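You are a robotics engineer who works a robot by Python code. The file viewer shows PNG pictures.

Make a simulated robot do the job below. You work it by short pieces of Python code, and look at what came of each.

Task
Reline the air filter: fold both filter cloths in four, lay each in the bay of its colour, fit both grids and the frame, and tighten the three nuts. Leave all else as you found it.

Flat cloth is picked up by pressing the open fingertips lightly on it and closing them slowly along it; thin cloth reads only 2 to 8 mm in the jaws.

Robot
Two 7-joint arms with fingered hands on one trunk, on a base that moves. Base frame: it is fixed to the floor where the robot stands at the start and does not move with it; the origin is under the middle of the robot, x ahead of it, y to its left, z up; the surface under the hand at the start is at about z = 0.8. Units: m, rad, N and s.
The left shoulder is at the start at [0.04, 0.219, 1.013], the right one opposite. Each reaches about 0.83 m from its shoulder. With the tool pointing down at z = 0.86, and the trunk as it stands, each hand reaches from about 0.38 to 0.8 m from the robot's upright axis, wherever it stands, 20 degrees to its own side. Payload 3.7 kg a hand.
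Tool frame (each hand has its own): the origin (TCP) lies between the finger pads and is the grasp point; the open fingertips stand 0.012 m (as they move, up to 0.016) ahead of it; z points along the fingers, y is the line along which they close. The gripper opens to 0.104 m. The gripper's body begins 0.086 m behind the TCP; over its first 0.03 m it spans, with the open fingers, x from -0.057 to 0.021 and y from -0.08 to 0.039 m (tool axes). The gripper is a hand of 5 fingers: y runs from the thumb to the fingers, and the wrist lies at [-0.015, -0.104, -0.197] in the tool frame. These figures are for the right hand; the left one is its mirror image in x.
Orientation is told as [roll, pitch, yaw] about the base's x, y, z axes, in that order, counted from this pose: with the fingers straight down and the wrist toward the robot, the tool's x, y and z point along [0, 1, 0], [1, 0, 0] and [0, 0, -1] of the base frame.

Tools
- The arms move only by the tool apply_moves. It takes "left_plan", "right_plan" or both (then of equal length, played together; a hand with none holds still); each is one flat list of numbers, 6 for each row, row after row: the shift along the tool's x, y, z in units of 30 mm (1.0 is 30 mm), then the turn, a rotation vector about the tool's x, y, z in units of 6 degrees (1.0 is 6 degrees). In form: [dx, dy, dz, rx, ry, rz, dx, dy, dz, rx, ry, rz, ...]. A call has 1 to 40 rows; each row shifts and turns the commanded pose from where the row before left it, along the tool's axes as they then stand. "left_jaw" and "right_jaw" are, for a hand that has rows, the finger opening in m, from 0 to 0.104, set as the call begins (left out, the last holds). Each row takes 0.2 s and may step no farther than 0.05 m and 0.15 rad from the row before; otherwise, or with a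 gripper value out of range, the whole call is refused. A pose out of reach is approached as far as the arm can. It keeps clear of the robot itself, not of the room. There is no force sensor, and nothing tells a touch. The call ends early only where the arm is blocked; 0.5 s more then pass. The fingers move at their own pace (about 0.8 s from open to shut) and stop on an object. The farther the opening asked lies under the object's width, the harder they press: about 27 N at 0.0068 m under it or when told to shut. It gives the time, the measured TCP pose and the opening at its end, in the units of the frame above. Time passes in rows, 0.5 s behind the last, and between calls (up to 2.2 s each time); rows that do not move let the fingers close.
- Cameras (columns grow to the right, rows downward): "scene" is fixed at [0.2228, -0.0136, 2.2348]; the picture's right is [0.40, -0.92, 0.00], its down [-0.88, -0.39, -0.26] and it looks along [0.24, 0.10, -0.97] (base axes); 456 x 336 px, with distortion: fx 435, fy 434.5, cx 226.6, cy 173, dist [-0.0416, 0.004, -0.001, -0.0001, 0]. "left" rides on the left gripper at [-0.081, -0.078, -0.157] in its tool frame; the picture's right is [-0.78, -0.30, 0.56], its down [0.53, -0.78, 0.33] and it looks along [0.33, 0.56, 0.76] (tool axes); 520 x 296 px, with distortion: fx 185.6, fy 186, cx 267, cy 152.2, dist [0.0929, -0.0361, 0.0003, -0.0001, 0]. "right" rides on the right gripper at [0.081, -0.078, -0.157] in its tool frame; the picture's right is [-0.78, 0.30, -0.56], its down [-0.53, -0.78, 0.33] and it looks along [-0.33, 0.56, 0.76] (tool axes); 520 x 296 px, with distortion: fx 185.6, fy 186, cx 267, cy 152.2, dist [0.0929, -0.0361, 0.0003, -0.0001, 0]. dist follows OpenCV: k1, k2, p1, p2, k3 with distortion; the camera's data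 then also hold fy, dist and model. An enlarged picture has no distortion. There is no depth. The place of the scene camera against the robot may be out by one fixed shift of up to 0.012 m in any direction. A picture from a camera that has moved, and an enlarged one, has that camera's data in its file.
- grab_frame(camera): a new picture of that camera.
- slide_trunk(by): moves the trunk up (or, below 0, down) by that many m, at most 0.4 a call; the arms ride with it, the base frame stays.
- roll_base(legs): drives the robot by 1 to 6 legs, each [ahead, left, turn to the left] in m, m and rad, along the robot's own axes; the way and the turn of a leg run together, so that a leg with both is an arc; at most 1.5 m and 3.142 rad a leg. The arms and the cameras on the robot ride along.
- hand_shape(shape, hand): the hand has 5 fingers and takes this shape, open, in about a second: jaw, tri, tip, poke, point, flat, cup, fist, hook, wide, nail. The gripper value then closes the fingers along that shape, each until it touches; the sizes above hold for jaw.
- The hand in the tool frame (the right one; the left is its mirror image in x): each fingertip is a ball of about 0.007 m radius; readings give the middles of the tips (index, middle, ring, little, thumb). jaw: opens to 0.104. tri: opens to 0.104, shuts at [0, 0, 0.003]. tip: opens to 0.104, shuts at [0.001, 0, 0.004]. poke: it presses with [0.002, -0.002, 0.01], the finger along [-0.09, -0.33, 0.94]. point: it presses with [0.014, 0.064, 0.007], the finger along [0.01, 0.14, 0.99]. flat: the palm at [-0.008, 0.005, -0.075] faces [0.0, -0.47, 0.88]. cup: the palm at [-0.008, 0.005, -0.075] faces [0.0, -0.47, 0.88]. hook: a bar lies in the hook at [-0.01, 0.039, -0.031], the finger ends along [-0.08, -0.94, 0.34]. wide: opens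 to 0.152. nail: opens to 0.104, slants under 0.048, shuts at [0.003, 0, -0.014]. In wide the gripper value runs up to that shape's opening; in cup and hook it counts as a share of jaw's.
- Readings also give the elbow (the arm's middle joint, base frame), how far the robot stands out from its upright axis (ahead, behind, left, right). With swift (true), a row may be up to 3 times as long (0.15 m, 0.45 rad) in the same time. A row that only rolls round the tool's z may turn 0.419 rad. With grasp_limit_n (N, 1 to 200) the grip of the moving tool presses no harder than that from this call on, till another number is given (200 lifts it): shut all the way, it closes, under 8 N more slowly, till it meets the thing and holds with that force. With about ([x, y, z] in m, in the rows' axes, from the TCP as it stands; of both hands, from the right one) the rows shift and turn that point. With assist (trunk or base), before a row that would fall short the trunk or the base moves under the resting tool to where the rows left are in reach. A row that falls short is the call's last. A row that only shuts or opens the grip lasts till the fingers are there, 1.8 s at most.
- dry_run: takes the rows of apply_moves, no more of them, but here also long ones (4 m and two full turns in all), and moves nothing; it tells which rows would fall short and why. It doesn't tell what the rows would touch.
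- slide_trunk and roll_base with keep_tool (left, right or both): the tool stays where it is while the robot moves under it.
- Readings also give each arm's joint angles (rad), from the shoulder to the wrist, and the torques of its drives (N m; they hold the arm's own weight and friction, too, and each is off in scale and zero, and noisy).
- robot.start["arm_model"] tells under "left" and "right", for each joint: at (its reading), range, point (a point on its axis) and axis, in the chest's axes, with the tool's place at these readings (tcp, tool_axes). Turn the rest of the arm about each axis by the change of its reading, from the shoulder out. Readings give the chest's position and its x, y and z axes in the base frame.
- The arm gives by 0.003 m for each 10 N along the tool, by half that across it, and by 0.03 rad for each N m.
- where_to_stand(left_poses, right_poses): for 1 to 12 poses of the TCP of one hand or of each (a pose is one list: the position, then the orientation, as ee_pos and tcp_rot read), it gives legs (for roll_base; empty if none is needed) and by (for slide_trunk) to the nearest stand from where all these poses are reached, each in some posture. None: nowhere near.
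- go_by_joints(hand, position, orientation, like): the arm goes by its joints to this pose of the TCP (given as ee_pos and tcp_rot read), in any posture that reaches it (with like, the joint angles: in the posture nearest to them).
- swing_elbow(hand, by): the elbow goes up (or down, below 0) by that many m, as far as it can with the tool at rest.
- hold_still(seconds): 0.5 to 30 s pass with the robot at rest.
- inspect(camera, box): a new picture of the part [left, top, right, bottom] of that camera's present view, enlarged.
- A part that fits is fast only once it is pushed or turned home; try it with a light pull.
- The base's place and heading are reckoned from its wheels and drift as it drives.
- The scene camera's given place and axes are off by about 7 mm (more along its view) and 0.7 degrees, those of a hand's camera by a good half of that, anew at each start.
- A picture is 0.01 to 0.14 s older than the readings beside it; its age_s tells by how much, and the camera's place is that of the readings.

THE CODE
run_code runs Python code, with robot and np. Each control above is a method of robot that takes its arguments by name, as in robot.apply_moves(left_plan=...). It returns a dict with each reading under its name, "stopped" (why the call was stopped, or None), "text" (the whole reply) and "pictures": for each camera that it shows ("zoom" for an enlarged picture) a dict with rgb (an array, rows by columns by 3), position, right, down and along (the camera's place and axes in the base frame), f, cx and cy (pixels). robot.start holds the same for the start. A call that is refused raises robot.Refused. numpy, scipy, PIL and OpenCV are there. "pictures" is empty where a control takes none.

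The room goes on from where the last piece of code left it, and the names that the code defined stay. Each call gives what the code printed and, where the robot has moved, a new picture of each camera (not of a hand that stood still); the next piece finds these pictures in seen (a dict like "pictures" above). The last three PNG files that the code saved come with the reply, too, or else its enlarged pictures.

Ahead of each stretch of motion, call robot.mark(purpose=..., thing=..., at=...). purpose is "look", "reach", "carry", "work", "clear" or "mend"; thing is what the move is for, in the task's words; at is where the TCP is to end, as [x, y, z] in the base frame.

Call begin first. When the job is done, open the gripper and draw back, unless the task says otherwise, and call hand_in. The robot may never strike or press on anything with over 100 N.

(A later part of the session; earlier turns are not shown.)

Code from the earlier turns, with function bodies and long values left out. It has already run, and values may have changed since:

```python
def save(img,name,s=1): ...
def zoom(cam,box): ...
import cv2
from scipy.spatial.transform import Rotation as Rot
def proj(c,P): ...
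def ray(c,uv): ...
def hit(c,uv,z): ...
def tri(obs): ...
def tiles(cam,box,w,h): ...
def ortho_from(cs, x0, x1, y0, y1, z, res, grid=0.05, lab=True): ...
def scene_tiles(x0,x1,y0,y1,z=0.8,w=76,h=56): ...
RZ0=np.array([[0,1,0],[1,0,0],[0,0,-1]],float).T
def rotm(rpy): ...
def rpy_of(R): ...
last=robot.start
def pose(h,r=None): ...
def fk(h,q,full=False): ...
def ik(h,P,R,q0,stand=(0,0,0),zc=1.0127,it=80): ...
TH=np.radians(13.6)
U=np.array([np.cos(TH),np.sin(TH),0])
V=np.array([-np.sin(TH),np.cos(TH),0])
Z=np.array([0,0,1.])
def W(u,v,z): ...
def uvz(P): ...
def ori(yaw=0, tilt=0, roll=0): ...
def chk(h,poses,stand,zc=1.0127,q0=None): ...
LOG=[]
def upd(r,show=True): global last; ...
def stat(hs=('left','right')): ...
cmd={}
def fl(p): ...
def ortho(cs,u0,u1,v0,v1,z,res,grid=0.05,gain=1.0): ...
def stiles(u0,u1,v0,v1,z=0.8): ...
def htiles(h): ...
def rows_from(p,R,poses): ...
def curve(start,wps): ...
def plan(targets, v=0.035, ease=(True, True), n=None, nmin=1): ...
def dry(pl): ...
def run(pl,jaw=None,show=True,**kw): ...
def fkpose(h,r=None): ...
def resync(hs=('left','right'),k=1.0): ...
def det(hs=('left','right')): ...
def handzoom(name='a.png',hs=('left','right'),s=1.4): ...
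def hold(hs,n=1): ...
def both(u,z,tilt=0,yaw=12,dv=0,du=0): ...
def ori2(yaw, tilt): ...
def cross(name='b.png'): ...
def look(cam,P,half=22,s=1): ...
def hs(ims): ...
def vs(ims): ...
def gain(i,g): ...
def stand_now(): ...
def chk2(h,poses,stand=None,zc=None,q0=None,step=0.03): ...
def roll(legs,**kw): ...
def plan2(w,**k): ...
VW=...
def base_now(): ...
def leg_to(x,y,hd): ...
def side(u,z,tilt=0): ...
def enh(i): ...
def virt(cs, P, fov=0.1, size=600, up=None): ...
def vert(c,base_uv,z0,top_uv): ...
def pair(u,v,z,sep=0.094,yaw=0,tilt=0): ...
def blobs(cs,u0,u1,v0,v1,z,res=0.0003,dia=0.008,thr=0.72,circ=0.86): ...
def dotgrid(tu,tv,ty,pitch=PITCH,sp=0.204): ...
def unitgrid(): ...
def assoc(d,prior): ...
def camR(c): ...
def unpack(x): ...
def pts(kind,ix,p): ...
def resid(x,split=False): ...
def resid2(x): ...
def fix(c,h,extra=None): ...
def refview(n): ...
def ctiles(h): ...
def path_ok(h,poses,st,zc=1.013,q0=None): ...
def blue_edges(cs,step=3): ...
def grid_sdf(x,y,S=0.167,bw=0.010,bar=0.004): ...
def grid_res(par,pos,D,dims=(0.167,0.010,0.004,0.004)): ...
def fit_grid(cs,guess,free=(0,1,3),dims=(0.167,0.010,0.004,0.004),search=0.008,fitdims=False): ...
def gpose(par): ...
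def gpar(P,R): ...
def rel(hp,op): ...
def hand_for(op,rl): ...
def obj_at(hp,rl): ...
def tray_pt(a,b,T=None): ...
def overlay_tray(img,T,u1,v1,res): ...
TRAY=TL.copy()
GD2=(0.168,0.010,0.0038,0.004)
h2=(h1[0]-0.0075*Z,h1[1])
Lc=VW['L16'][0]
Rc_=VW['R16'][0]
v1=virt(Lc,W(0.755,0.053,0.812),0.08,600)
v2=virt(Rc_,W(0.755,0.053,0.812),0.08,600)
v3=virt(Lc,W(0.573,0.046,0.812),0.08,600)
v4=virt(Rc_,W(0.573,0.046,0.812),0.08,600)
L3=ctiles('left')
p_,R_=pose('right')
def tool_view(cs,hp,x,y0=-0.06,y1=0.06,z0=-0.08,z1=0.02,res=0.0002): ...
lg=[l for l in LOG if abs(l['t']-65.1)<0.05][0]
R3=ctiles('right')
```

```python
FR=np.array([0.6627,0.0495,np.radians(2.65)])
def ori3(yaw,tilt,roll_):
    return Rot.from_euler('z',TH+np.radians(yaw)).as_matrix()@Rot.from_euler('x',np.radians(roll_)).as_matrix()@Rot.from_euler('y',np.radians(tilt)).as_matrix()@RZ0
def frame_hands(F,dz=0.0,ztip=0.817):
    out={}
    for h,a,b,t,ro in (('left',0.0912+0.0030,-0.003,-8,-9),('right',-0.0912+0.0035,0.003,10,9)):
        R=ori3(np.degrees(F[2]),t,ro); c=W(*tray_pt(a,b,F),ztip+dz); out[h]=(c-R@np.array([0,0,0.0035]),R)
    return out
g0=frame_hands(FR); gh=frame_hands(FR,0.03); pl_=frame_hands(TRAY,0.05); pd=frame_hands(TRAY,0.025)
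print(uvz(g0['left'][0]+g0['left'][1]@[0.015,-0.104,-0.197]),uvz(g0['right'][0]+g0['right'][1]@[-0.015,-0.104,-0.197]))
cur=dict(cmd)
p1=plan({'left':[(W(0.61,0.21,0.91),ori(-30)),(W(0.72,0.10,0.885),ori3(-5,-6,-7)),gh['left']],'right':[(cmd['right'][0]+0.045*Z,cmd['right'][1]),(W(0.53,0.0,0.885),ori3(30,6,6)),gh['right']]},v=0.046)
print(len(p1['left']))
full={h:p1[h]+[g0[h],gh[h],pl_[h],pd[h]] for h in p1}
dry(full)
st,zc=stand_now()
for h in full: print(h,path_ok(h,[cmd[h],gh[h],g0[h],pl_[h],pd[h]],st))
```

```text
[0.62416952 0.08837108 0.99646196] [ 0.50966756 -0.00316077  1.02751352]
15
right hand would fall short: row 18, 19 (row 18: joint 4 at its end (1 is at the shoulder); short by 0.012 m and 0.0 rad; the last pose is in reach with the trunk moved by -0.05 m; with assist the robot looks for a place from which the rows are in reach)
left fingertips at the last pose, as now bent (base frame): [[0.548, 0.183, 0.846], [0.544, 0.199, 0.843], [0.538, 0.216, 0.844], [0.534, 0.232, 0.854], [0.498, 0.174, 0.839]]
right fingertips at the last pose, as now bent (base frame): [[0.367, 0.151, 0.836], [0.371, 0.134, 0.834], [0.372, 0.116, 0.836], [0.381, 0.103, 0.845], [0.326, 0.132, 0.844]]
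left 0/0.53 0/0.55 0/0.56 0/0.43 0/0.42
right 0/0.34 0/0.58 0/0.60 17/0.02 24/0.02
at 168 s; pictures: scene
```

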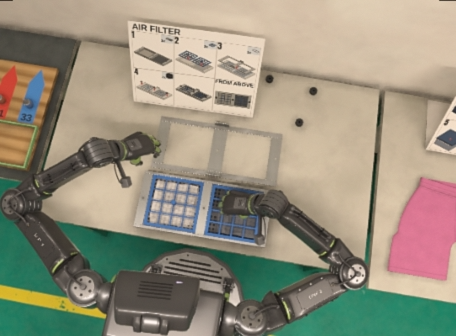

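```python
robot.mark(purpose='clear',thing='right grid',at=fl(W(0.53,-0.03,0.90)))
r=run(plan({'right':[(cmd['right'][0]+0.04*Z,cmd['right'][1]),(W(0.52,-0.04,0.90),ori(55))]},v=0.044),jaw={'right':0.03})
robot.mark(purpose='reach',thing='frame',at=fl(gh['right'][0]))
r=roll([[-0.07,-0.02,0]])
p1=plan({'left':[(W(0.68,0.13,0.895),ori3(-12,-5,-6)),gh['left']],'right':[(W(0.54,0.02,0.885),ori3(15,8,7)),gh['right']]},v=0.046)
print(len(p1['left']))
full={h:p1[h]+[g0[h],gh[h],pl_[h],pd[h]] for h in p1}
r=dry(full)
if 'every row is in reach' in r['text']:
    r=run(p1,jaw={'left':0.012,'right':0.012})
    R3=ctiles('right'); L3=ctiles('left')
    save(hs([ortho(c,0.5,0.85,-0.2,0.3,0.803,0.0006,0.05,1.1) for c in (L3,R3)]),'a.png')
```

```text
t 170.2 base [0.0886, 0.1011, 0.25] chest [0.0891, 0.1003, 1.0139]
  left uvz [0.5593 0.2506 0.9177] w 0.0358  err(uvz mm) [-0.7  0.6 -2.3] rot [-0.3 -0.   0.3]
  right uvz [ 0.5206 -0.0379  0.8965] w 0.0291  err(uvz mm) [ 0.6  2.1 -3.5] rot [-0.6 -0.   0.1]
t 171.8 base [0.0251, 0.0661, 0.249] chest [0.026, 0.0642, 1.015]
  left uvz [0.49   0.2314 0.9178] w 0.0358  err(uvz mm) [0. 0. 0.] rot [0. 0. 0.]
  right uvz [ 0.4509 -0.0603  0.8979] w 0.0291  err(uvz mm) [0. 0. 0.] rot [0. 0. 0.]
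12
every row is in reach
left fingertips at the last pose, as now bent (base frame): [[0.549, 0.182, 0.846], [0.544, 0.198, 0.844], [0.539, 0.215, 0.845], [0.535, 0.231, 0.855], [0.499, 0.173, 0.839]]
right fingertips at the last pose, as now bent (base frame): [[0.365, 0.15, 0.839], [0.37, 0.133, 0.836], [0.376, 0.117, 0.837], [0.384, 0.102, 0.846], [0.325, 0.13, 0.846]]
t 174.7 base [0.0252, 0.066, 0.249] chest [0.0269, 0.0646, 1.0157]
  left uvz [0.7558 0.0506 0.8515] w 0.0108  err(uvz mm) [-0.6 -0.8  1.1] rot [ 0.1  0.1 -0. ]
  right uvz [0.5741 0.0467 0.8492] w 0.0122  err(uvz mm) [-1.5 -1.2 -1.2] rot [-0.1 -0.1  0.1]
at 175 s; pictures: scene, right, left, a.png
```

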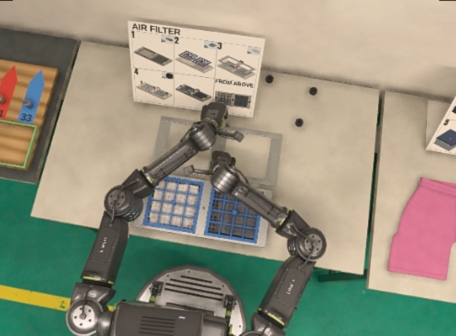

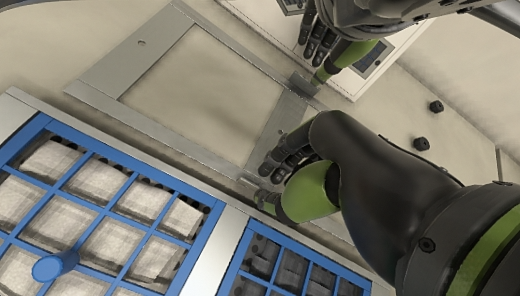

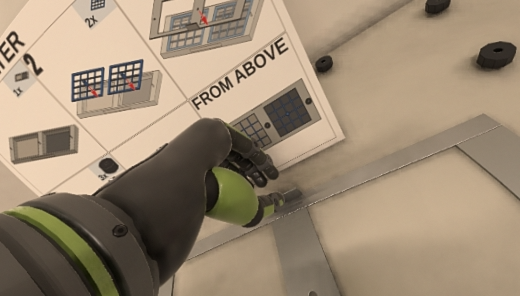

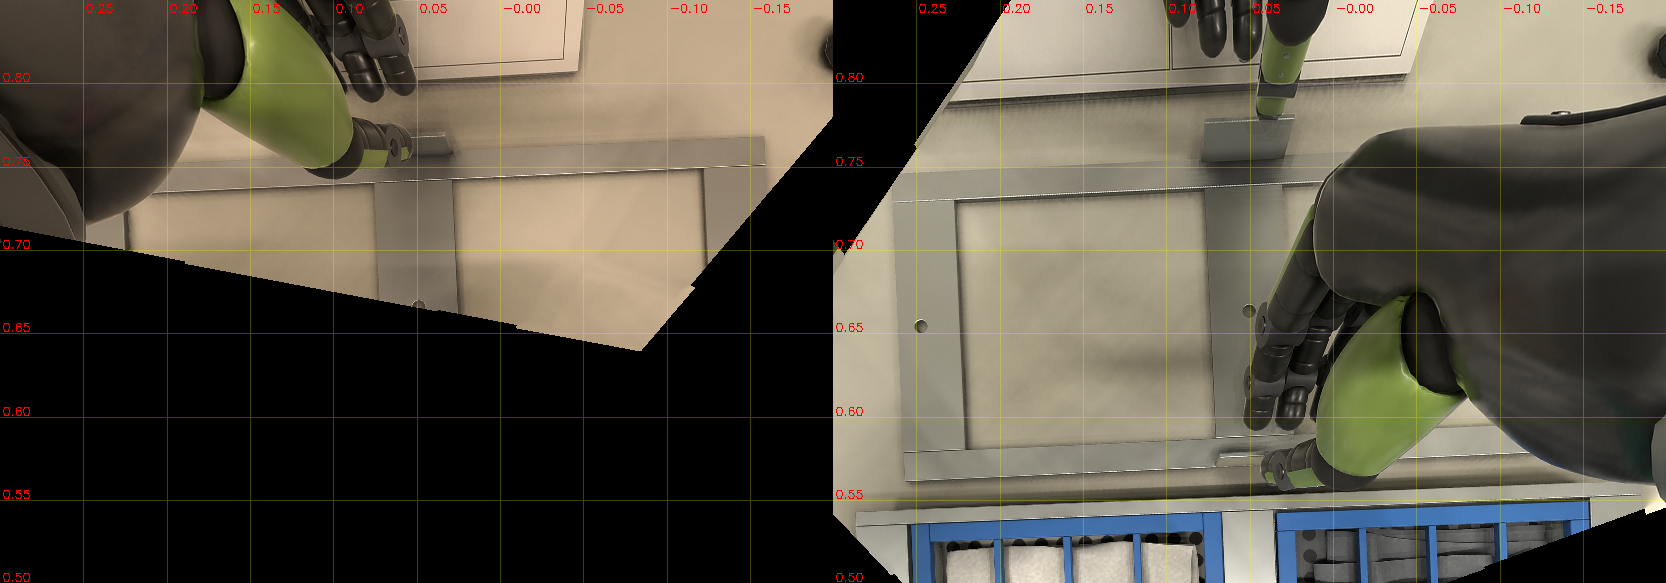

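```python
VW['L18']=(L3,'left',7); VW['R18']=(R3,'right',7)
resync(k=0.6)
FR=np.array([0.6635,0.0500,np.radians(2.65)])
g0=frame_hands(FR); g1=frame_hands(FR,0.014)
for g in (g0,g1): g['left']=(g['left'][0]+0.001*U,g['left'][1])
robot.mark(purpose='reach',thing='frame',at=fl(g0['right'][0]))
r=run(plan({h:[g1[h],g0[h]] for h in g0},v=0.01)); det()
R3=ctiles('right'); L3=ctiles('left')
save(gain(hs([zoom('left',[225,155,335,225])['rgb'],zoom('right',[205,150,315,220])['rgb']]),1.5),'a.png',1.6)
```

```text
t 176.2 base [0.0252, 0.066, 0.249] chest [0.0269, 0.0646, 1.0157]
  left uvz [0.7578 0.0519 0.8201] w 0.0108  err(uvz mm) [-0.4 -0.  -0.3] rot [ 0.1  0.1 -0. ]
  right uvz [0.5757 0.0497 0.8214] w 0.0122  err(uvz mm) [-0.7  1.3  1. ] rot [-0.1 -0.1  0.1]
left fk [0.7579 0.0531 0.8221] tq [18.86, 0.59, 4.18, 3.77, -0.27, 0.8, -0.09] tips [[-0.0061, 0.013, 0.0042], [0.0105, 0.0125, 0.0042], [0.0278, 0.0143, 0.0003], [0.0434, 0.0158, -0.0122], [0.0006, -0.0138, 0.0028]]
right fk [0.5747 0.0494 0.8229] tq [17.36, -0.39, 7.04, 1.41, -0.37, 0.35, 0.03] tips [[0.0063, 0.0128, 0.0048], [-0.0113, 0.0123, 0.0041], [-0.0278, 0.0136, -0.0007], [-0.0429, 0.015, -0.0116], [0.0, -0.0135, 0.0031]]
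at 176 s; pictures: scene, right, left, a.png
```

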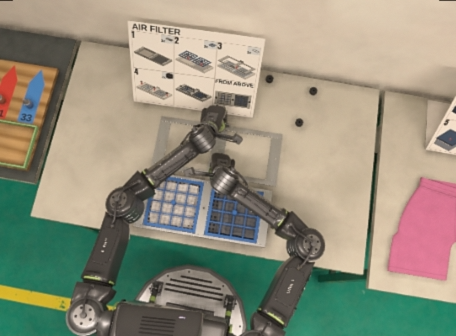

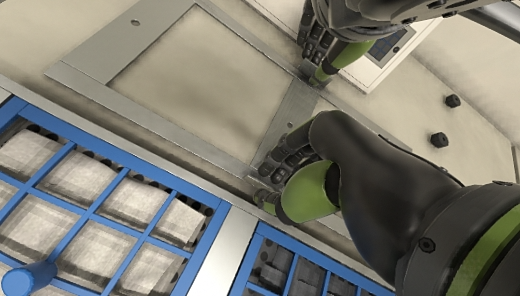

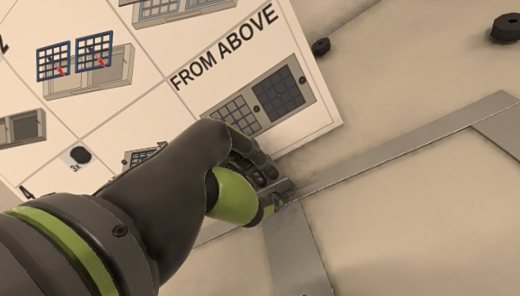

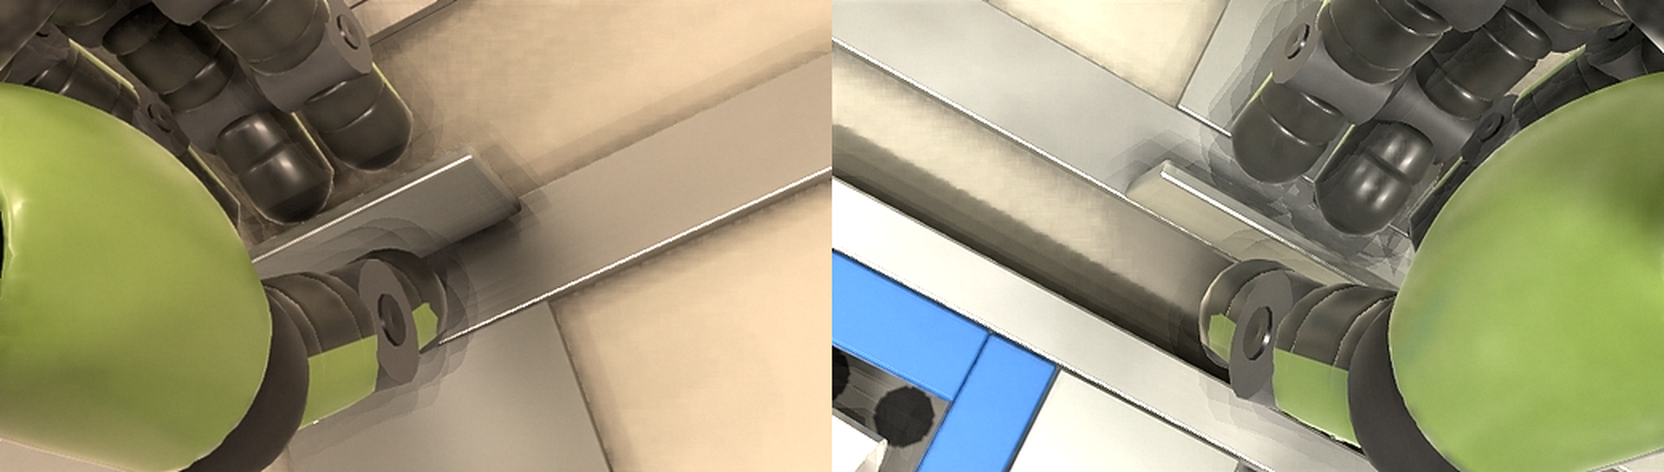

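```python
robot.mark(purpose='carry',thing='frame',at=fl(g0['right'][0]+0.045*Z))
r=run(hold(['left','right'],1),jaw={'left':0,'right':0},grasp_limit_n=20); det()
r=run(plan({h:[(g0[h][0]+0.045*Z,g0[h][1])] for h in g0},v=0.015)); det()
R3=ctiles('right'); L3=ctiles('left')
save(gain(hs([zoom('left',[225,155,335,225])['rgb'],zoom('right',[205,150,315,220])['rgb']]),1.5),'a.png',1.6)
save(hs([ortho(c,0.5,0.85,-0.2,0.3,0.848,0.0006,0.05,1.1) for c in (L3,R3)]),'b.png')
```

```text
t 178.1 base [0.0252, 0.066, 0.249] chest [0.0272, 0.0647, 1.0157]
  left uvz [0.7577 0.0519 0.8203] w 0.0001  err(uvz mm) [-0.5 -0.  -0.1] rot [ 0.1  0.1 -0.3]
  right uvz [0.576  0.0499 0.8215] w 0.0021  err(uvz mm) [-0.4  1.4  1.1] rot [-0.  -0.3  0.5]
left fk [0.7572 0.0523 0.8221] tq [20.35, 1.41, 5.36, 4.05, -0.5, 0.95, 0.06] tips [[-0.0072, 0.0064, 0.0036], [0.0121, 0.0061, 0.0038], [0.0276, 0.0055, 0.0015], [0.043, 0.0025, -0.0114], [-0.0006, -0.0068, 0.0027]]
right fk [0.5751 0.0489 0.8229] tq [17.14, 0.12, 7.06, 1.31, -0.37, 0.19, 0.17] tips [[0.0048, 0.0055, 0.0029], [-0.0105, 0.0053, 0.0028], [-0.0285, 0.0047, 0.0012], [-0.0422, 0.0043, -0.0113], [0.0003, -0.0082, 0.002]]
t 179.5 base [0.0252, 0.066, 0.249] chest [0.0273, 0.0646, 1.016]
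  left uvz [0.7586 0.053  0.8673] w 0.0001  err(uvz mm) [0.4 1.1 1.9] rot [ 0.1  0.1 -0.3]
  right uvz [0.5779 0.0487 0.8676] w 0.0016  err(uvz mm) [1.6 0.2 2.2] rot [ 0.3 -0.2  0.2]
left fk [0.7577 0.053  0.8689] tq [20.65, 0.68, 4.85, 3.49, -0.43, 0.91, 0.04] tips [[-0.0067, 0.0056, 0.0044], [0.0121, 0.0061, 0.0038], [0.0276, 0.0055, 0.0015], [0.043, 0.0025, -0.0114], [0.0004, -0.0057, 0.0029]]
right fk [0.5755 0.0489 0.869 ] tq [17.46, -0.31, 7.34, 0.61, -0.39, 0.28, 0.21] tips [[0.0051, 0.0038, 0.0027], [-0.0105, 0.0053, 0.0028], [-0.027, 0.0038, 0.0008], [-0.0422, 0.0043, -0.0113], [0.0003, -0.0082, 0.002]]
at 179 s; pictures: scene, right, left, a.png, b.png
```

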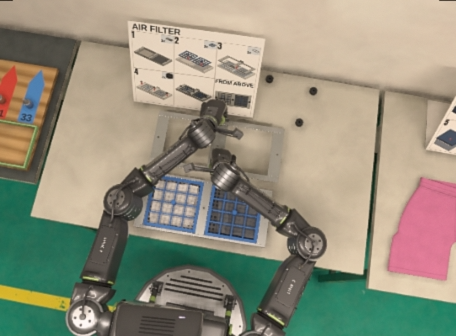

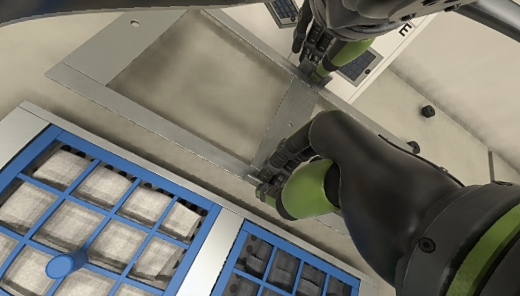

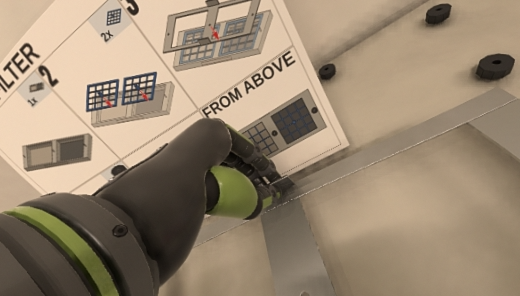

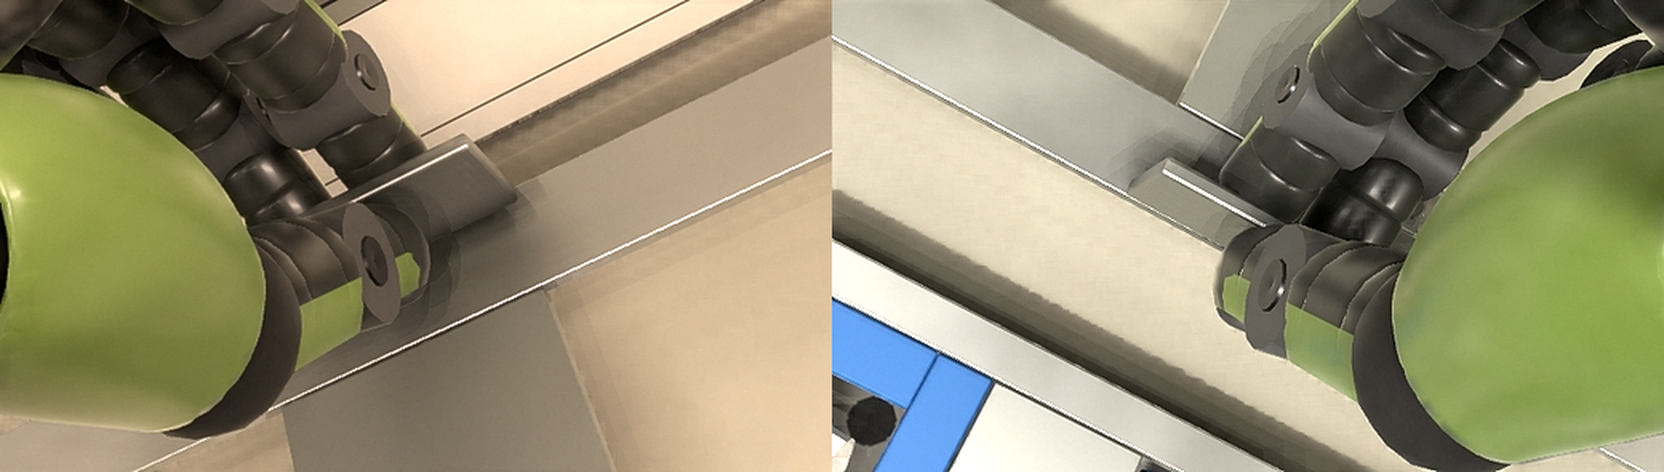

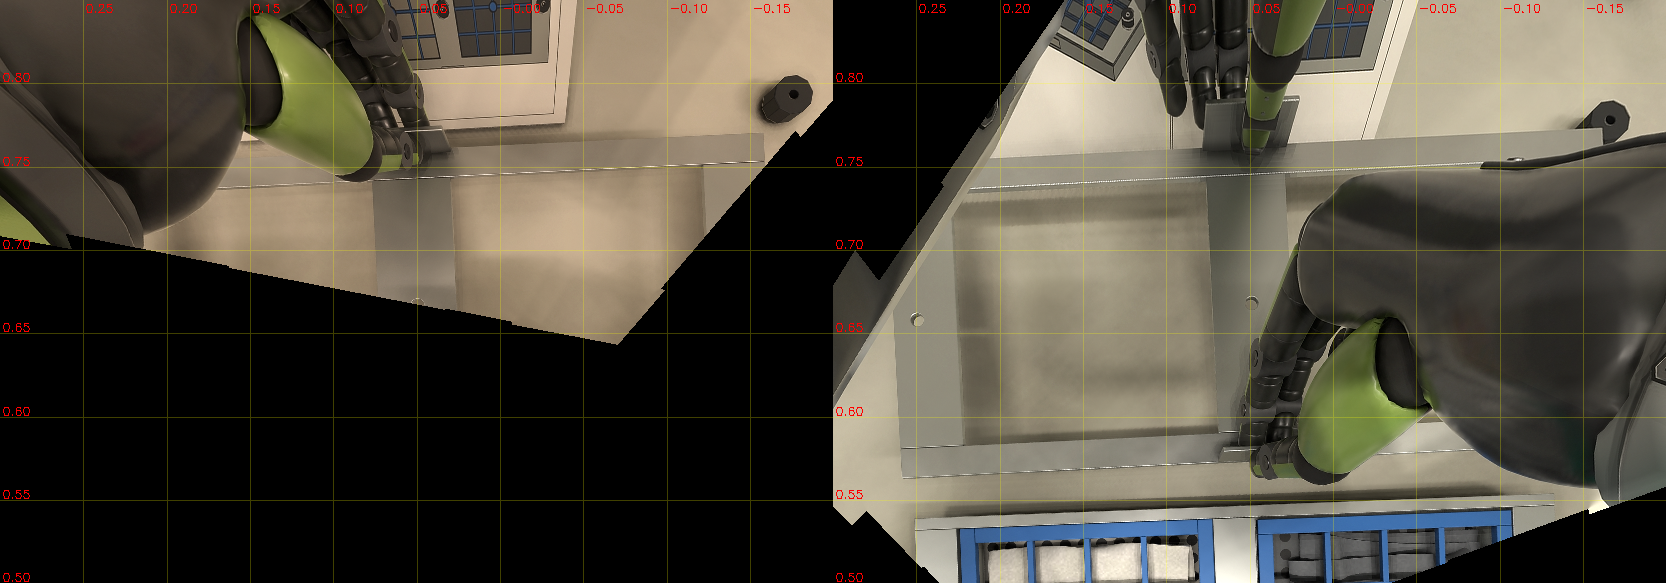

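```python
def rigid(hp,c,dP,rv):
    R=Rot.from_rotvec(rv).as_matrix(); return c+R@(hp[0]-c)+dP,R@hp[1]
Fc=W(0.6680,0.0497,0.850); TRAY=np.array([0.4573,0.053,np.radians(2.3)])
def fmove(du,dv,dz,yaw=0,ru=0,rv=0,c=None):
    return {h:rigid(cmd[h],Fc if c is None else c,W(du,dv,dz),np.radians(yaw)*Z+np.radians(ru)*U+np.radians(rv)*V) for h in cmd}
w=[fmove(-0.02,0,0.016),fmove(-0.12,0.002,0.019,-0.5),fmove(-0.20,0.003,0.015,-0.9),fmove(-0.2107,0.0033,-0.0015,-0.9)]
pl=plan({h:[a[h] for a in w] for h in cmd},v=0.028); print(len(pl['left'])); r=dry(pl)
if 'every row is in reach' in r['text']:
    robot.mark(purpose='carry',thing='frame',at=fl(w[-1]['right'][0]))
    r=run(pl); det()
    R3=ctiles('right'); L3=ctiles('left')
    save(hs([ortho(c,0.33,0.6,-0.2,0.3,0.8485,0.0006,0.05,1.1) for c in (L3,R3)]),'b.png')
```

```text
10
every row is in reach
left fingertips at the last pose, as now bent (base frame): [[0.528, 0.175, 0.862], [0.523, 0.193, 0.859], [0.518, 0.208, 0.859], [0.509, 0.224, 0.869], [0.514, 0.179, 0.86]]
right fingertips at the last pose, as now bent (base frame): [[0.345, 0.145, 0.862], [0.35, 0.131, 0.859], [0.354, 0.113, 0.859], [0.36, 0.098, 0.869], [0.335, 0.137, 0.864]]
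t 182.6 base [0.0252, 0.066, 0.249] chest [0.0258, 0.0652, 1.0135]
  left uvz [0.5494 0.0523 0.8643] w 0.0001  err(uvz mm) [ 1.8 -1.5  0.4] rot [-0.1 -0.2  0. ]
  right uvz [0.3652 0.0538 0.8671] w 0.0007  err(uvz mm) [-0.5  0.7  3.2] rot [0.3 0.1 0.1]
left fk [0.5464 0.0527 0.8651] tq [14.51, 0.5, 6.97, 1.7, -1.37, 0.39, 0.08] tips [[-0.0071, 0.0053, 0.0026], [0.0106, 0.0058, 0.0037], [0.0267, 0.0068, 0.0], [0.043, 0.0025, -0.0114], [0.0006, -0.0067, 0.0034]]
right fk [0.3646 0.0545 0.8678] tq [12.82, -0.31, 6.04, -0.31, -0.32, 0.14, 0.12] tips [[0.0067, 0.0051, 0.0034], [-0.0105, 0.0053, 0.0028], [-0.0272, 0.0041, 0.0005], [-0.0422, 0.0043, -0.0113], [0.0003, -0.0082, 0.002]]
at 183 s; pictures: scene, right, left, b.png
```

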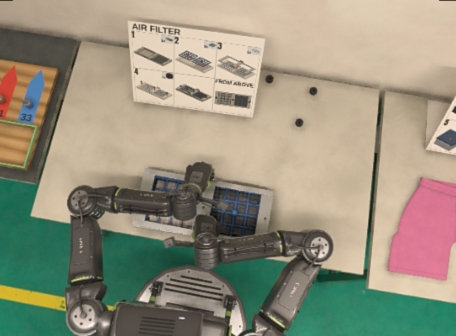

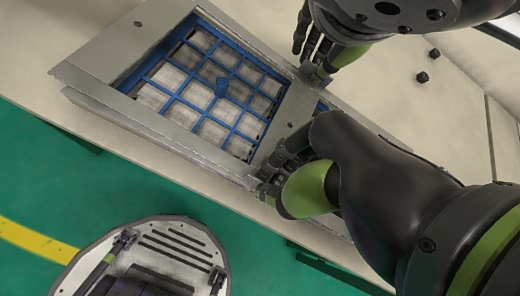

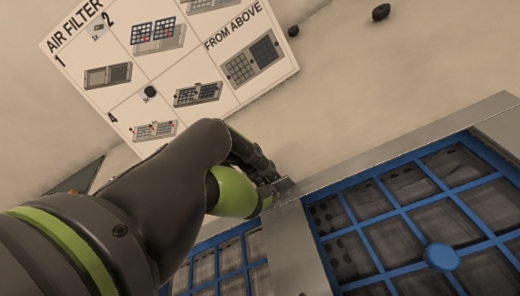

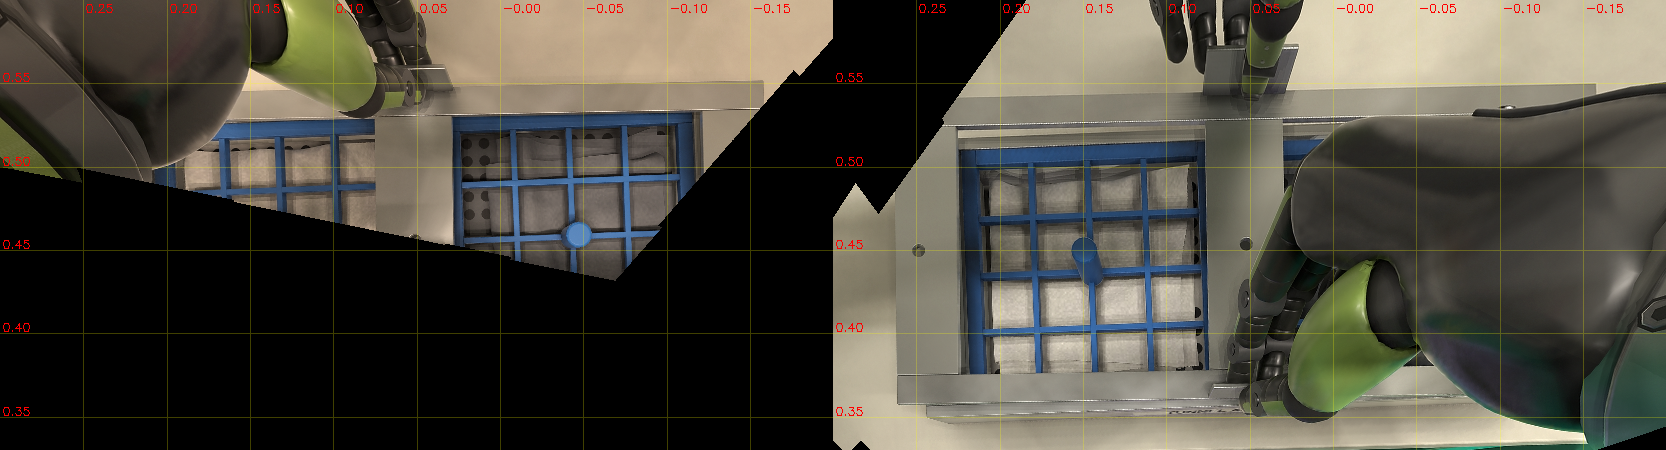

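```python
FEAT={'hL':(0,0.1985),'hM':(0,0),'oNL':(-0.0928,0.2135),'wNL':(-0.075,0.174),'wFL':(0.075,0.174),'wFM':(0.075,0.024),'wNM':(-0.075,0.024),'oFR':(0.0928,-0.2135),'wFm':(0.075,-0.024),'wFR':(0.075,-0.174),'hR':(0,-0.1985)}
def patch(cs,P,R,half=0.010,res=0.000125):
    n=int(2*half/res); a=half-np.arange(n)*res; A,B=np.meshgrid(a,a,indexing='ij'); Q=P+A[...,None]*R[:,0]+B[...,None]*R[:,1]
    acc=np.zeros((n,n,3),np.float32); ws=np.zeros((n,n),np.float32)
    for c in cs:
        uv=proj(c,Q).astype(np.float32); h,w=c['rgb'].shape[:2]
        m=np.clip(np.minimum(np.minimum(uv[...,0],w-1-uv[...,0]),np.minimum(uv[...,1],h-1-uv[...,1])),0,30)**2
        if m.max()<=0: continue
        acc+=cv2.remap(np.ascontiguousarray(c['rgb']),uv[...,0],uv[...,1],cv2.INTER_CUBIC)*m[...,None]; ws+=m
    im=acc/np.maximum(ws,1e-6)[...,None]; lo,hi=np.percentile(im,[1,99]); im=np.ascontiguousarray(np.clip((im-lo)/(hi-lo+10)*230+15,0,255).astype(np.uint8))
    return im
def fpatches(cs,par,keys):
    P,R=gpose(par); out=[]
    for k in keys:
        im=patch(cs,P+R@np.array([*FEAT[k],0]),R); c=im.shape[0]//2
        if k[0]=='h': cv2.circle(im,(c,c),32,(255,0,0),1,cv2.LINE_AA)
        for d in ((1,0),(-1,0),(0,1),(0,-1)): cv2.line(im,(c+d[0]*45,c+d[1]*45),(c+d[0]*75,c+d[1]*75),(255,0,0),1)
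        im[c,c]=(255,0,0); cv2.putText(im,k,(2,12),0,0.45,(255,255,0),1); out.append(im)
    return hs(out)
KR=['hL','hM','oNL','wNL','wFL','wFM','wNM','oFR']; KL=['hM','wFM','wFm','wFR','oFR']
ref=[0.6633,0.0503,0.803,np.radians(2.62),0,0]
FP=np.array([0.4535,0.052,0.8485,np.radians(1.1),0,0])
save(vs([fpatches(VW['R18'][0],ref,KR),fpatches(R3,FP,KR),fpatches(L3,FP+[0.002,0,0,0,0,0],KL)]),'a.png',1.25)
GLr=fit_grid(R3,[*tray_pt(0,0.0993),0.820,TRAY[2],0,0],free=(0,1,2,3),dims=GD2,search=0.004); print(tray_pt(0,0.0993))
GRl=fit_grid(L3,[*tray_pt(0,-0.0993),0.820,TRAY[2],0,0],free=(0,1,2,3),dims=GD2,search=0.004); print(tray_pt(0,-0.0993))
```

```text
grid uvz [0.4527 0.1505 0.8208] yaw,tilts [2.23 0.   0.  ] n 1591 med mm 0.24 []
[0.45331491 0.15222   ]
grid uvz [ 0.46   -0.0477  0.8213] yaw,tilts [2.16 0.   0.  ] n 373 med mm 0.07 []
[ 0.46128509 -0.04622   ]
at 183 s; pictures: a.png
```

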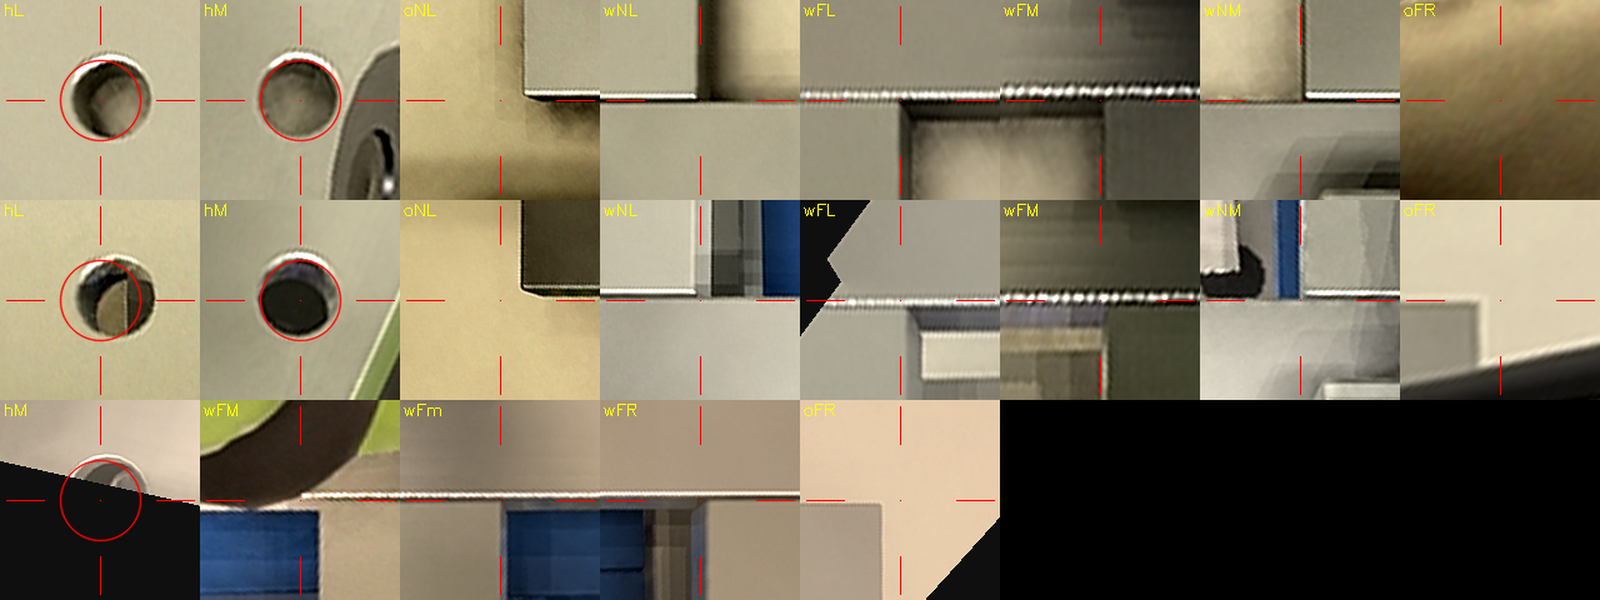

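```python
Fc=W(0.455,0.0518,0.847)
w=fmove(0.0006,-0.0003,-0.002,1.15)
robot.mark(purpose='carry',thing='frame',at=fl(w['right'][0]))
r=run(plan({h:[w[h]] for h in w},n=2))
R3=ctiles('right'); L3=ctiles('left')
FEAT.update(oNL=(-0.0925,0.2112),oFR=(0.0925,-0.2112))
GLr=fit_grid(R3,GLr,free=(0,1,2,3),dims=GD2,search=0.002); GRl=fit_grid(L3,GRl,free=(0,1,2,3),dims=GD2,search=0.002)
TR=np.array([GLr[0]-0.0009+0.0039,GLr[1]-0.0001-0.0992,np.radians(2.22)]); TLf=np.array([GRl[0]-0.0039,GRl[1]+0.0992,np.radians(2.22)]); print(TR,TLf)
save(vs([fpatches(R3,[TR[0],TR[1],0.8448,TR[2],0,0],KR),fpatches(L3,[TLf[0],TLf[1],0.8458,TLf[2],0,0],KL)]),'a.png',1.25)
S3=stiles(0.36,0.56,-0.18,-0.10); save(ortho(S3,0.36,0.57,-0.2,-0.05,0.845,0.00025,0,1.2),'b.png')
```

```text
t 183.5 base [0.0252, 0.066, 0.249] chest [0.0258, 0.0652, 1.0135]
  left uvz [0.5477 0.0552 0.8615] w 0.0001  err(uvz mm) [-0.4 -0.2 -0.4] rot [-0.3  0.  -0.1]
  right uvz [0.3675 0.0515 0.8644] w 0.0007  err(uvz mm) [1.3 0.4 2.5] rot [ 0.3  0.  -0. ]
grid uvz [0.4537 0.1515 0.8209] yaw,tilts [2.37 0.   0.  ] n 1603 med mm 0.21 []
grid uvz [ 0.4599 -0.0482  0.8203] yaw,tilts [2.25 0.   0.  ] n 303 med mm 0.05 []
[0.45671785 0.05221478 0.03874631] [0.45599683 0.05104675 0.03874631]
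at 183 s; pictures: scene, right, a.png, b.png
```

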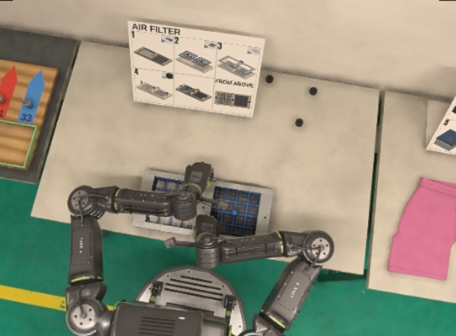

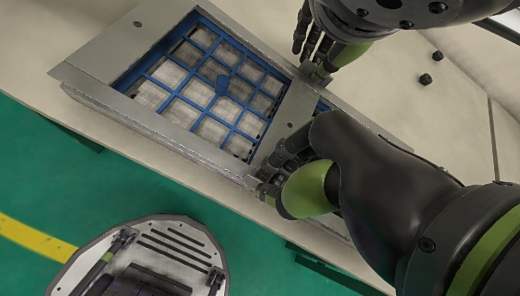

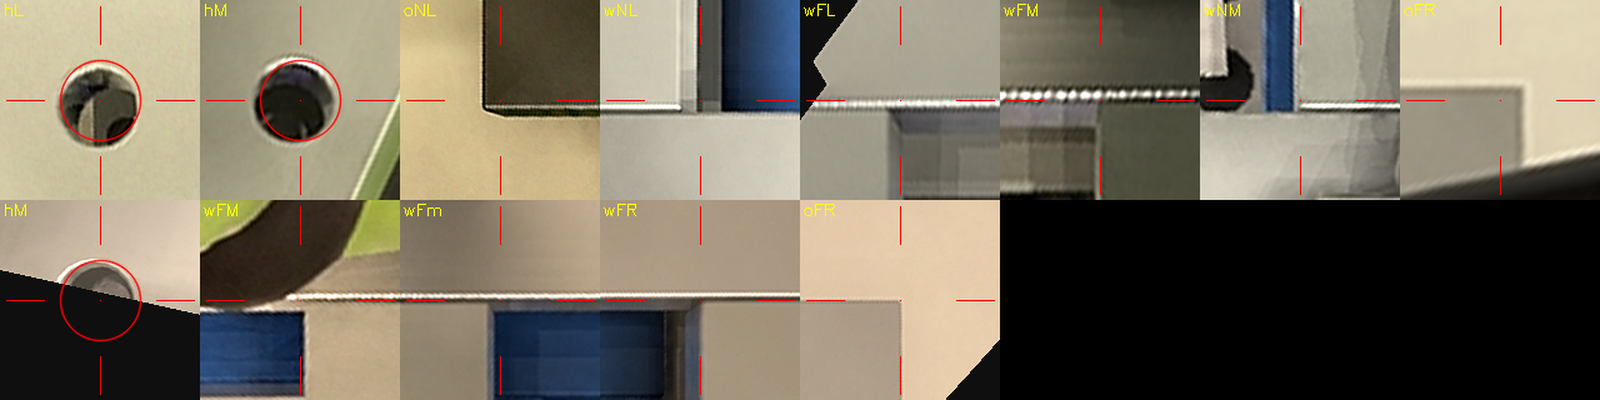

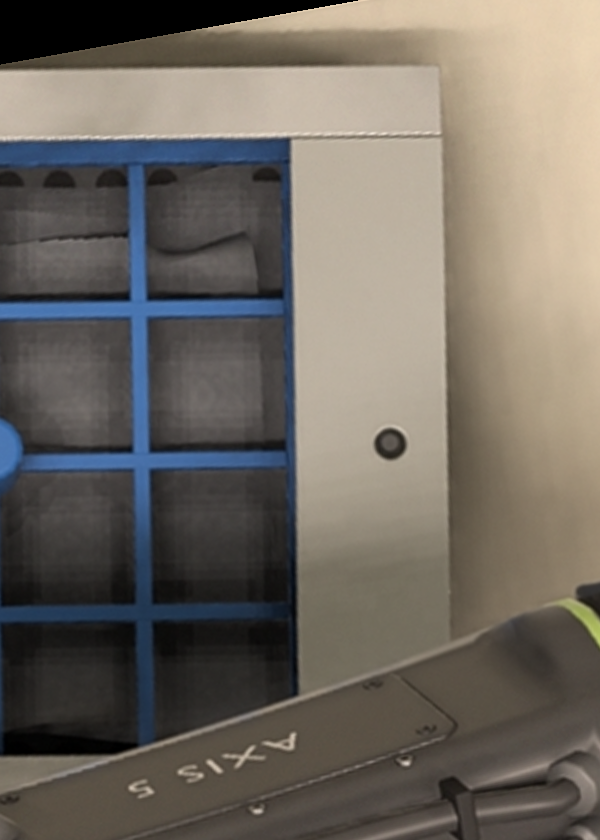

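```python
w=fmove(0.0002,-0.0003,-0.0175)
robot.mark(purpose='carry',thing='frame',at=fl(w['right'][0]))
r=run(plan({h:[w[h]] for h in w},v=0.004)); det()
R3=ctiles('right'); L3=ctiles('left')
save(vs([fpatches(R3,[TR[0],TR[1],0.828,TR[2],0,0],KR),fpatches(L3,[TLf[0],TLf[1],0.828,TLf[2],0,0],KL)]),'a.png',1.25)
S3=stiles(0.36,0.56,-0.18,-0.10); save(hs([ortho(S3,0.36,0.57,-0.2,-0.05,0.83,0.0003,0,1.2),gain(virt(R3,W(0.40,0.2,0.825),0.16,700)['rgb'],1.3)]),'b.png')
```

```text
t 185.1 base [0.0252, 0.066, 0.249] chest [0.0255, 0.0651, 1.0136]
  left uvz [0.5485 0.0546 0.8458] w 0.0001  err(uvz mm) [ 0.2 -0.5  1.4] rot [-0.1  0.1 -0. ]
  right uvz [0.3674 0.0519 0.8466] w 0.0007  err(uvz mm) [0.9 1.1 2.2] rot [0.3 0.2 0. ]
left fk [0.5466 0.0553 0.8472] tq [13.14, 0.27, 6.33, 2.56, -0.89, 0.46, 0.05] tips [[-0.0071, 0.0053, 0.0026], [0.0106, 0.0058, 0.0037], [0.0267, 0.0068, 0.0], [0.043, 0.0025, -0.0114], [0.0006, -0.0067, 0.0034]]
right fk [0.3657 0.0525 0.8484] tq [11.72, 0.15, 4.94, -0.72, -0.73, -0.04, 0.11] tips [[0.0074, 0.0037, 0.0037], [-0.0105, 0.0053, 0.0028], [-0.0281, 0.003, 0.0006], [-0.0422, 0.0043, -0.0113], [-0.0008, -0.008, 0.0038]]
at 185 s; pictures: scene, right, left, a.png, b.png
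```

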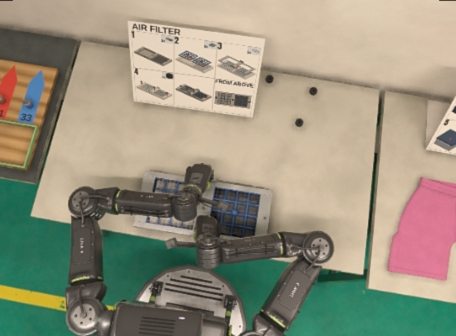

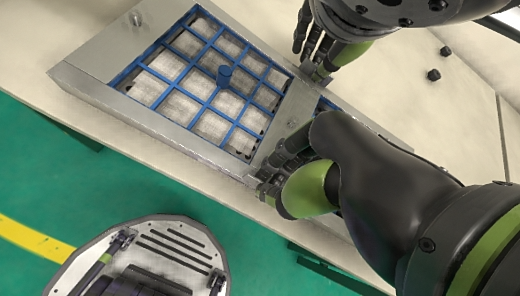

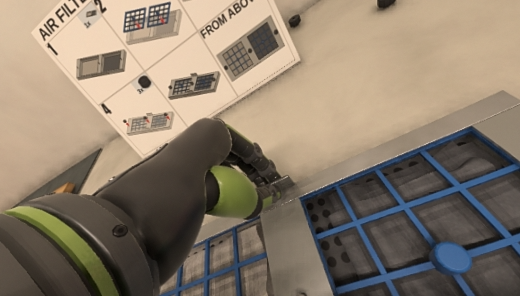

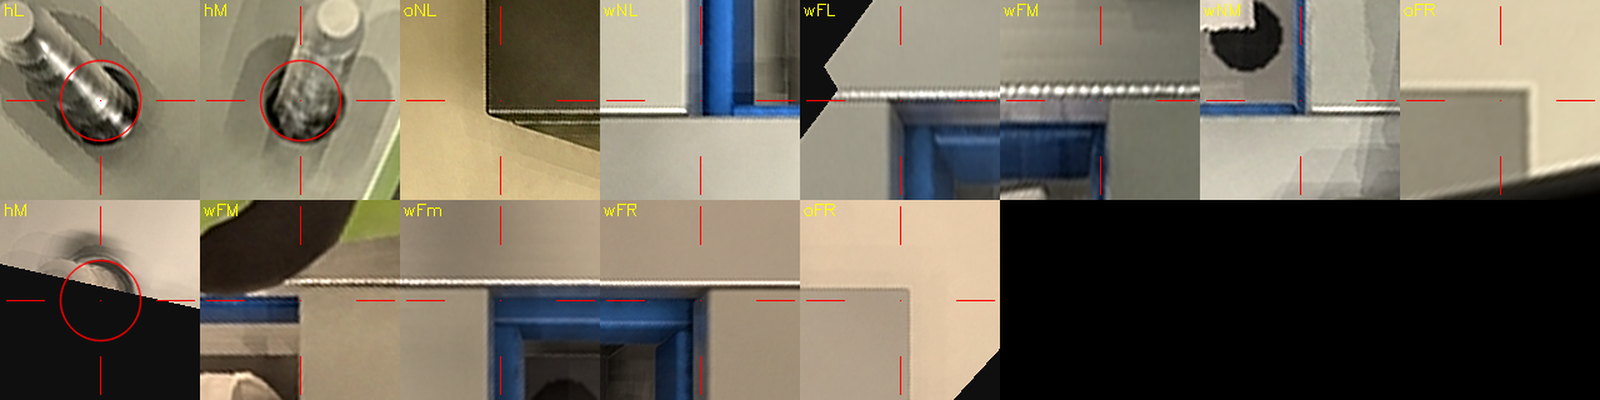

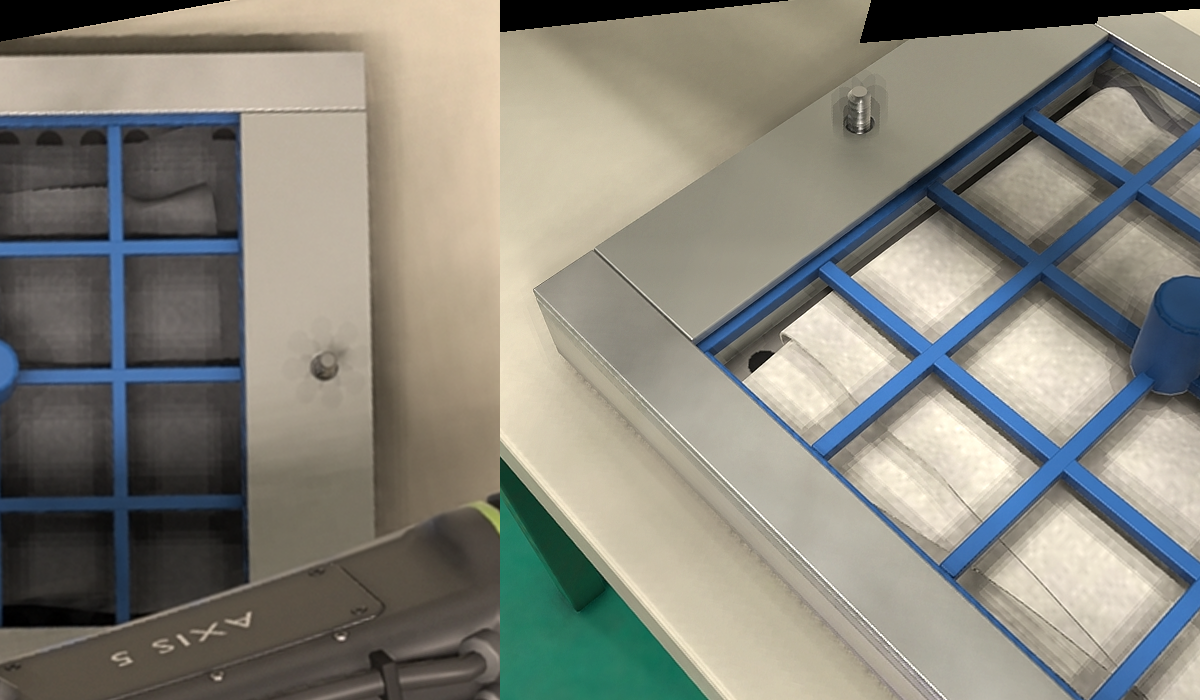

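```python
w=fmove(0,0,-0.0025)
robot.mark(purpose='work',thing='frame',at=fl(w['right'][0]))
r=run({h:[w[h]] for h in w}); det()
R3=ctiles('right'); L3=ctiles('left')
robot.mark(purpose='clear',thing='frame',at=fl(W(0.50,-0.16,0.92)))
w=fmove(0,0,0.002)
r=run({h:[w[h]]*2 for h in w},jaw={'left':0.024,'right':0.024},grasp_limit_n=200,show=False)
w=fmove(0,0,0.045)
pl=plan({'left':[w['left'],(W(0.53,0.15,0.92),ori(-15)),(W(0.48,0.27,0.93),ori(-30))],'right':[w['right'],(W(0.42,-0.05,0.92),ori(10)),(W(0.55,-0.19,0.92),ori(15))]},v=0.046); print(len(pl['left']))
r=dry(pl)
if 'every row is in reach' in r['text']: r=run(pl,jaw={'right':0.045})
save(hs([zoom('scene',[345,70,421,126])['rgb'],zoom('scene',[45,25,121,81])['rgb']]),'a.png',1.7)
vn=virt(L3,W(0.815,-0.21,0.808),0.05,500); vn2=virt(VW['L18'][0],W(0.815,-0.21,0.808),0.05,500); vn3=virt(VW['R17'][0],W(0.815,-0.21,0.808),0.05,500)
save(gain(hs([vn['rgb'],vn2['rgb'],vn3['rgb']]),1.6),'b.png')
```

```text
t 185.5 base [0.0252, 0.066, 0.249] chest [0.0248, 0.0637, 1.013]
  left uvz [0.5483 0.0546 0.8456] w 0.0001  err(uvz mm) [ 0.  -0.4  3.7] rot [-0.2 -0.3  0. ]
  right uvz [0.3676 0.0519 0.8462] w 0.0007  err(uvz mm) [1.1 1.1 4.3] rot [0.4 0.1 0. ]
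left fk [0.5465 0.0541 0.846 ] tq [11.32, 1.43, 4.84, 2.27, -0.04, 0.16, -0.01] tips [[-0.0067, 0.0054, 0.0038], [0.0106, 0.0058, 0.0037], [0.0267, 0.0068, 0.0], [0.043, 0.0025, -0.0114], [0.0, -0.0058, 0.0032]]
right fk [0.3653 0.0513 0.8466] tq [10.72, 0.22, 3.33, -1.06, -0.53, -0.23, 0.04] tips [[0.0074, 0.0037, 0.0037], [-0.0098, 0.0048, 0.0025], [-0.028, 0.0028, -0.0008], [-0.0422, 0.0043, -0.0113], [-0.0008, -0.008, 0.0038]]
11
every row is in reach
left fingertips at the last pose, as now bent (base frame): [[0.419, 0.363, 0.925], [0.424, 0.379, 0.926], [0.427, 0.396, 0.93], [0.431, 0.412, 0.942], [0.385, 0.381, 0.926]]
right fingertips at the last pose, as now bent (base frame): [[0.591, -0.04, 0.917], [0.598, -0.055, 0.918], [0.606, -0.072, 0.921], [0.616, -0.083, 0.933], [0.562, -0.064, 0.918]]
t 189.1 base [0.0252, 0.066, 0.249] chest [0.0252, 0.0644, 1.0149]
  left uvz [0.4779 0.2697 0.9286] w 0.0249  err(uvz mm) [-2.1 -0.3 -1.4] rot [-0.4 -0.2 -0.1]
  right uvz [ 0.5521 -0.1877  0.92  ] w 0.0459  err(uvz mm) [2.1 2.3 0. ] rot [ 0.3 -0.1 -0. ]
at 189 s; pictures: scene, right, left, a.png, b.png
```

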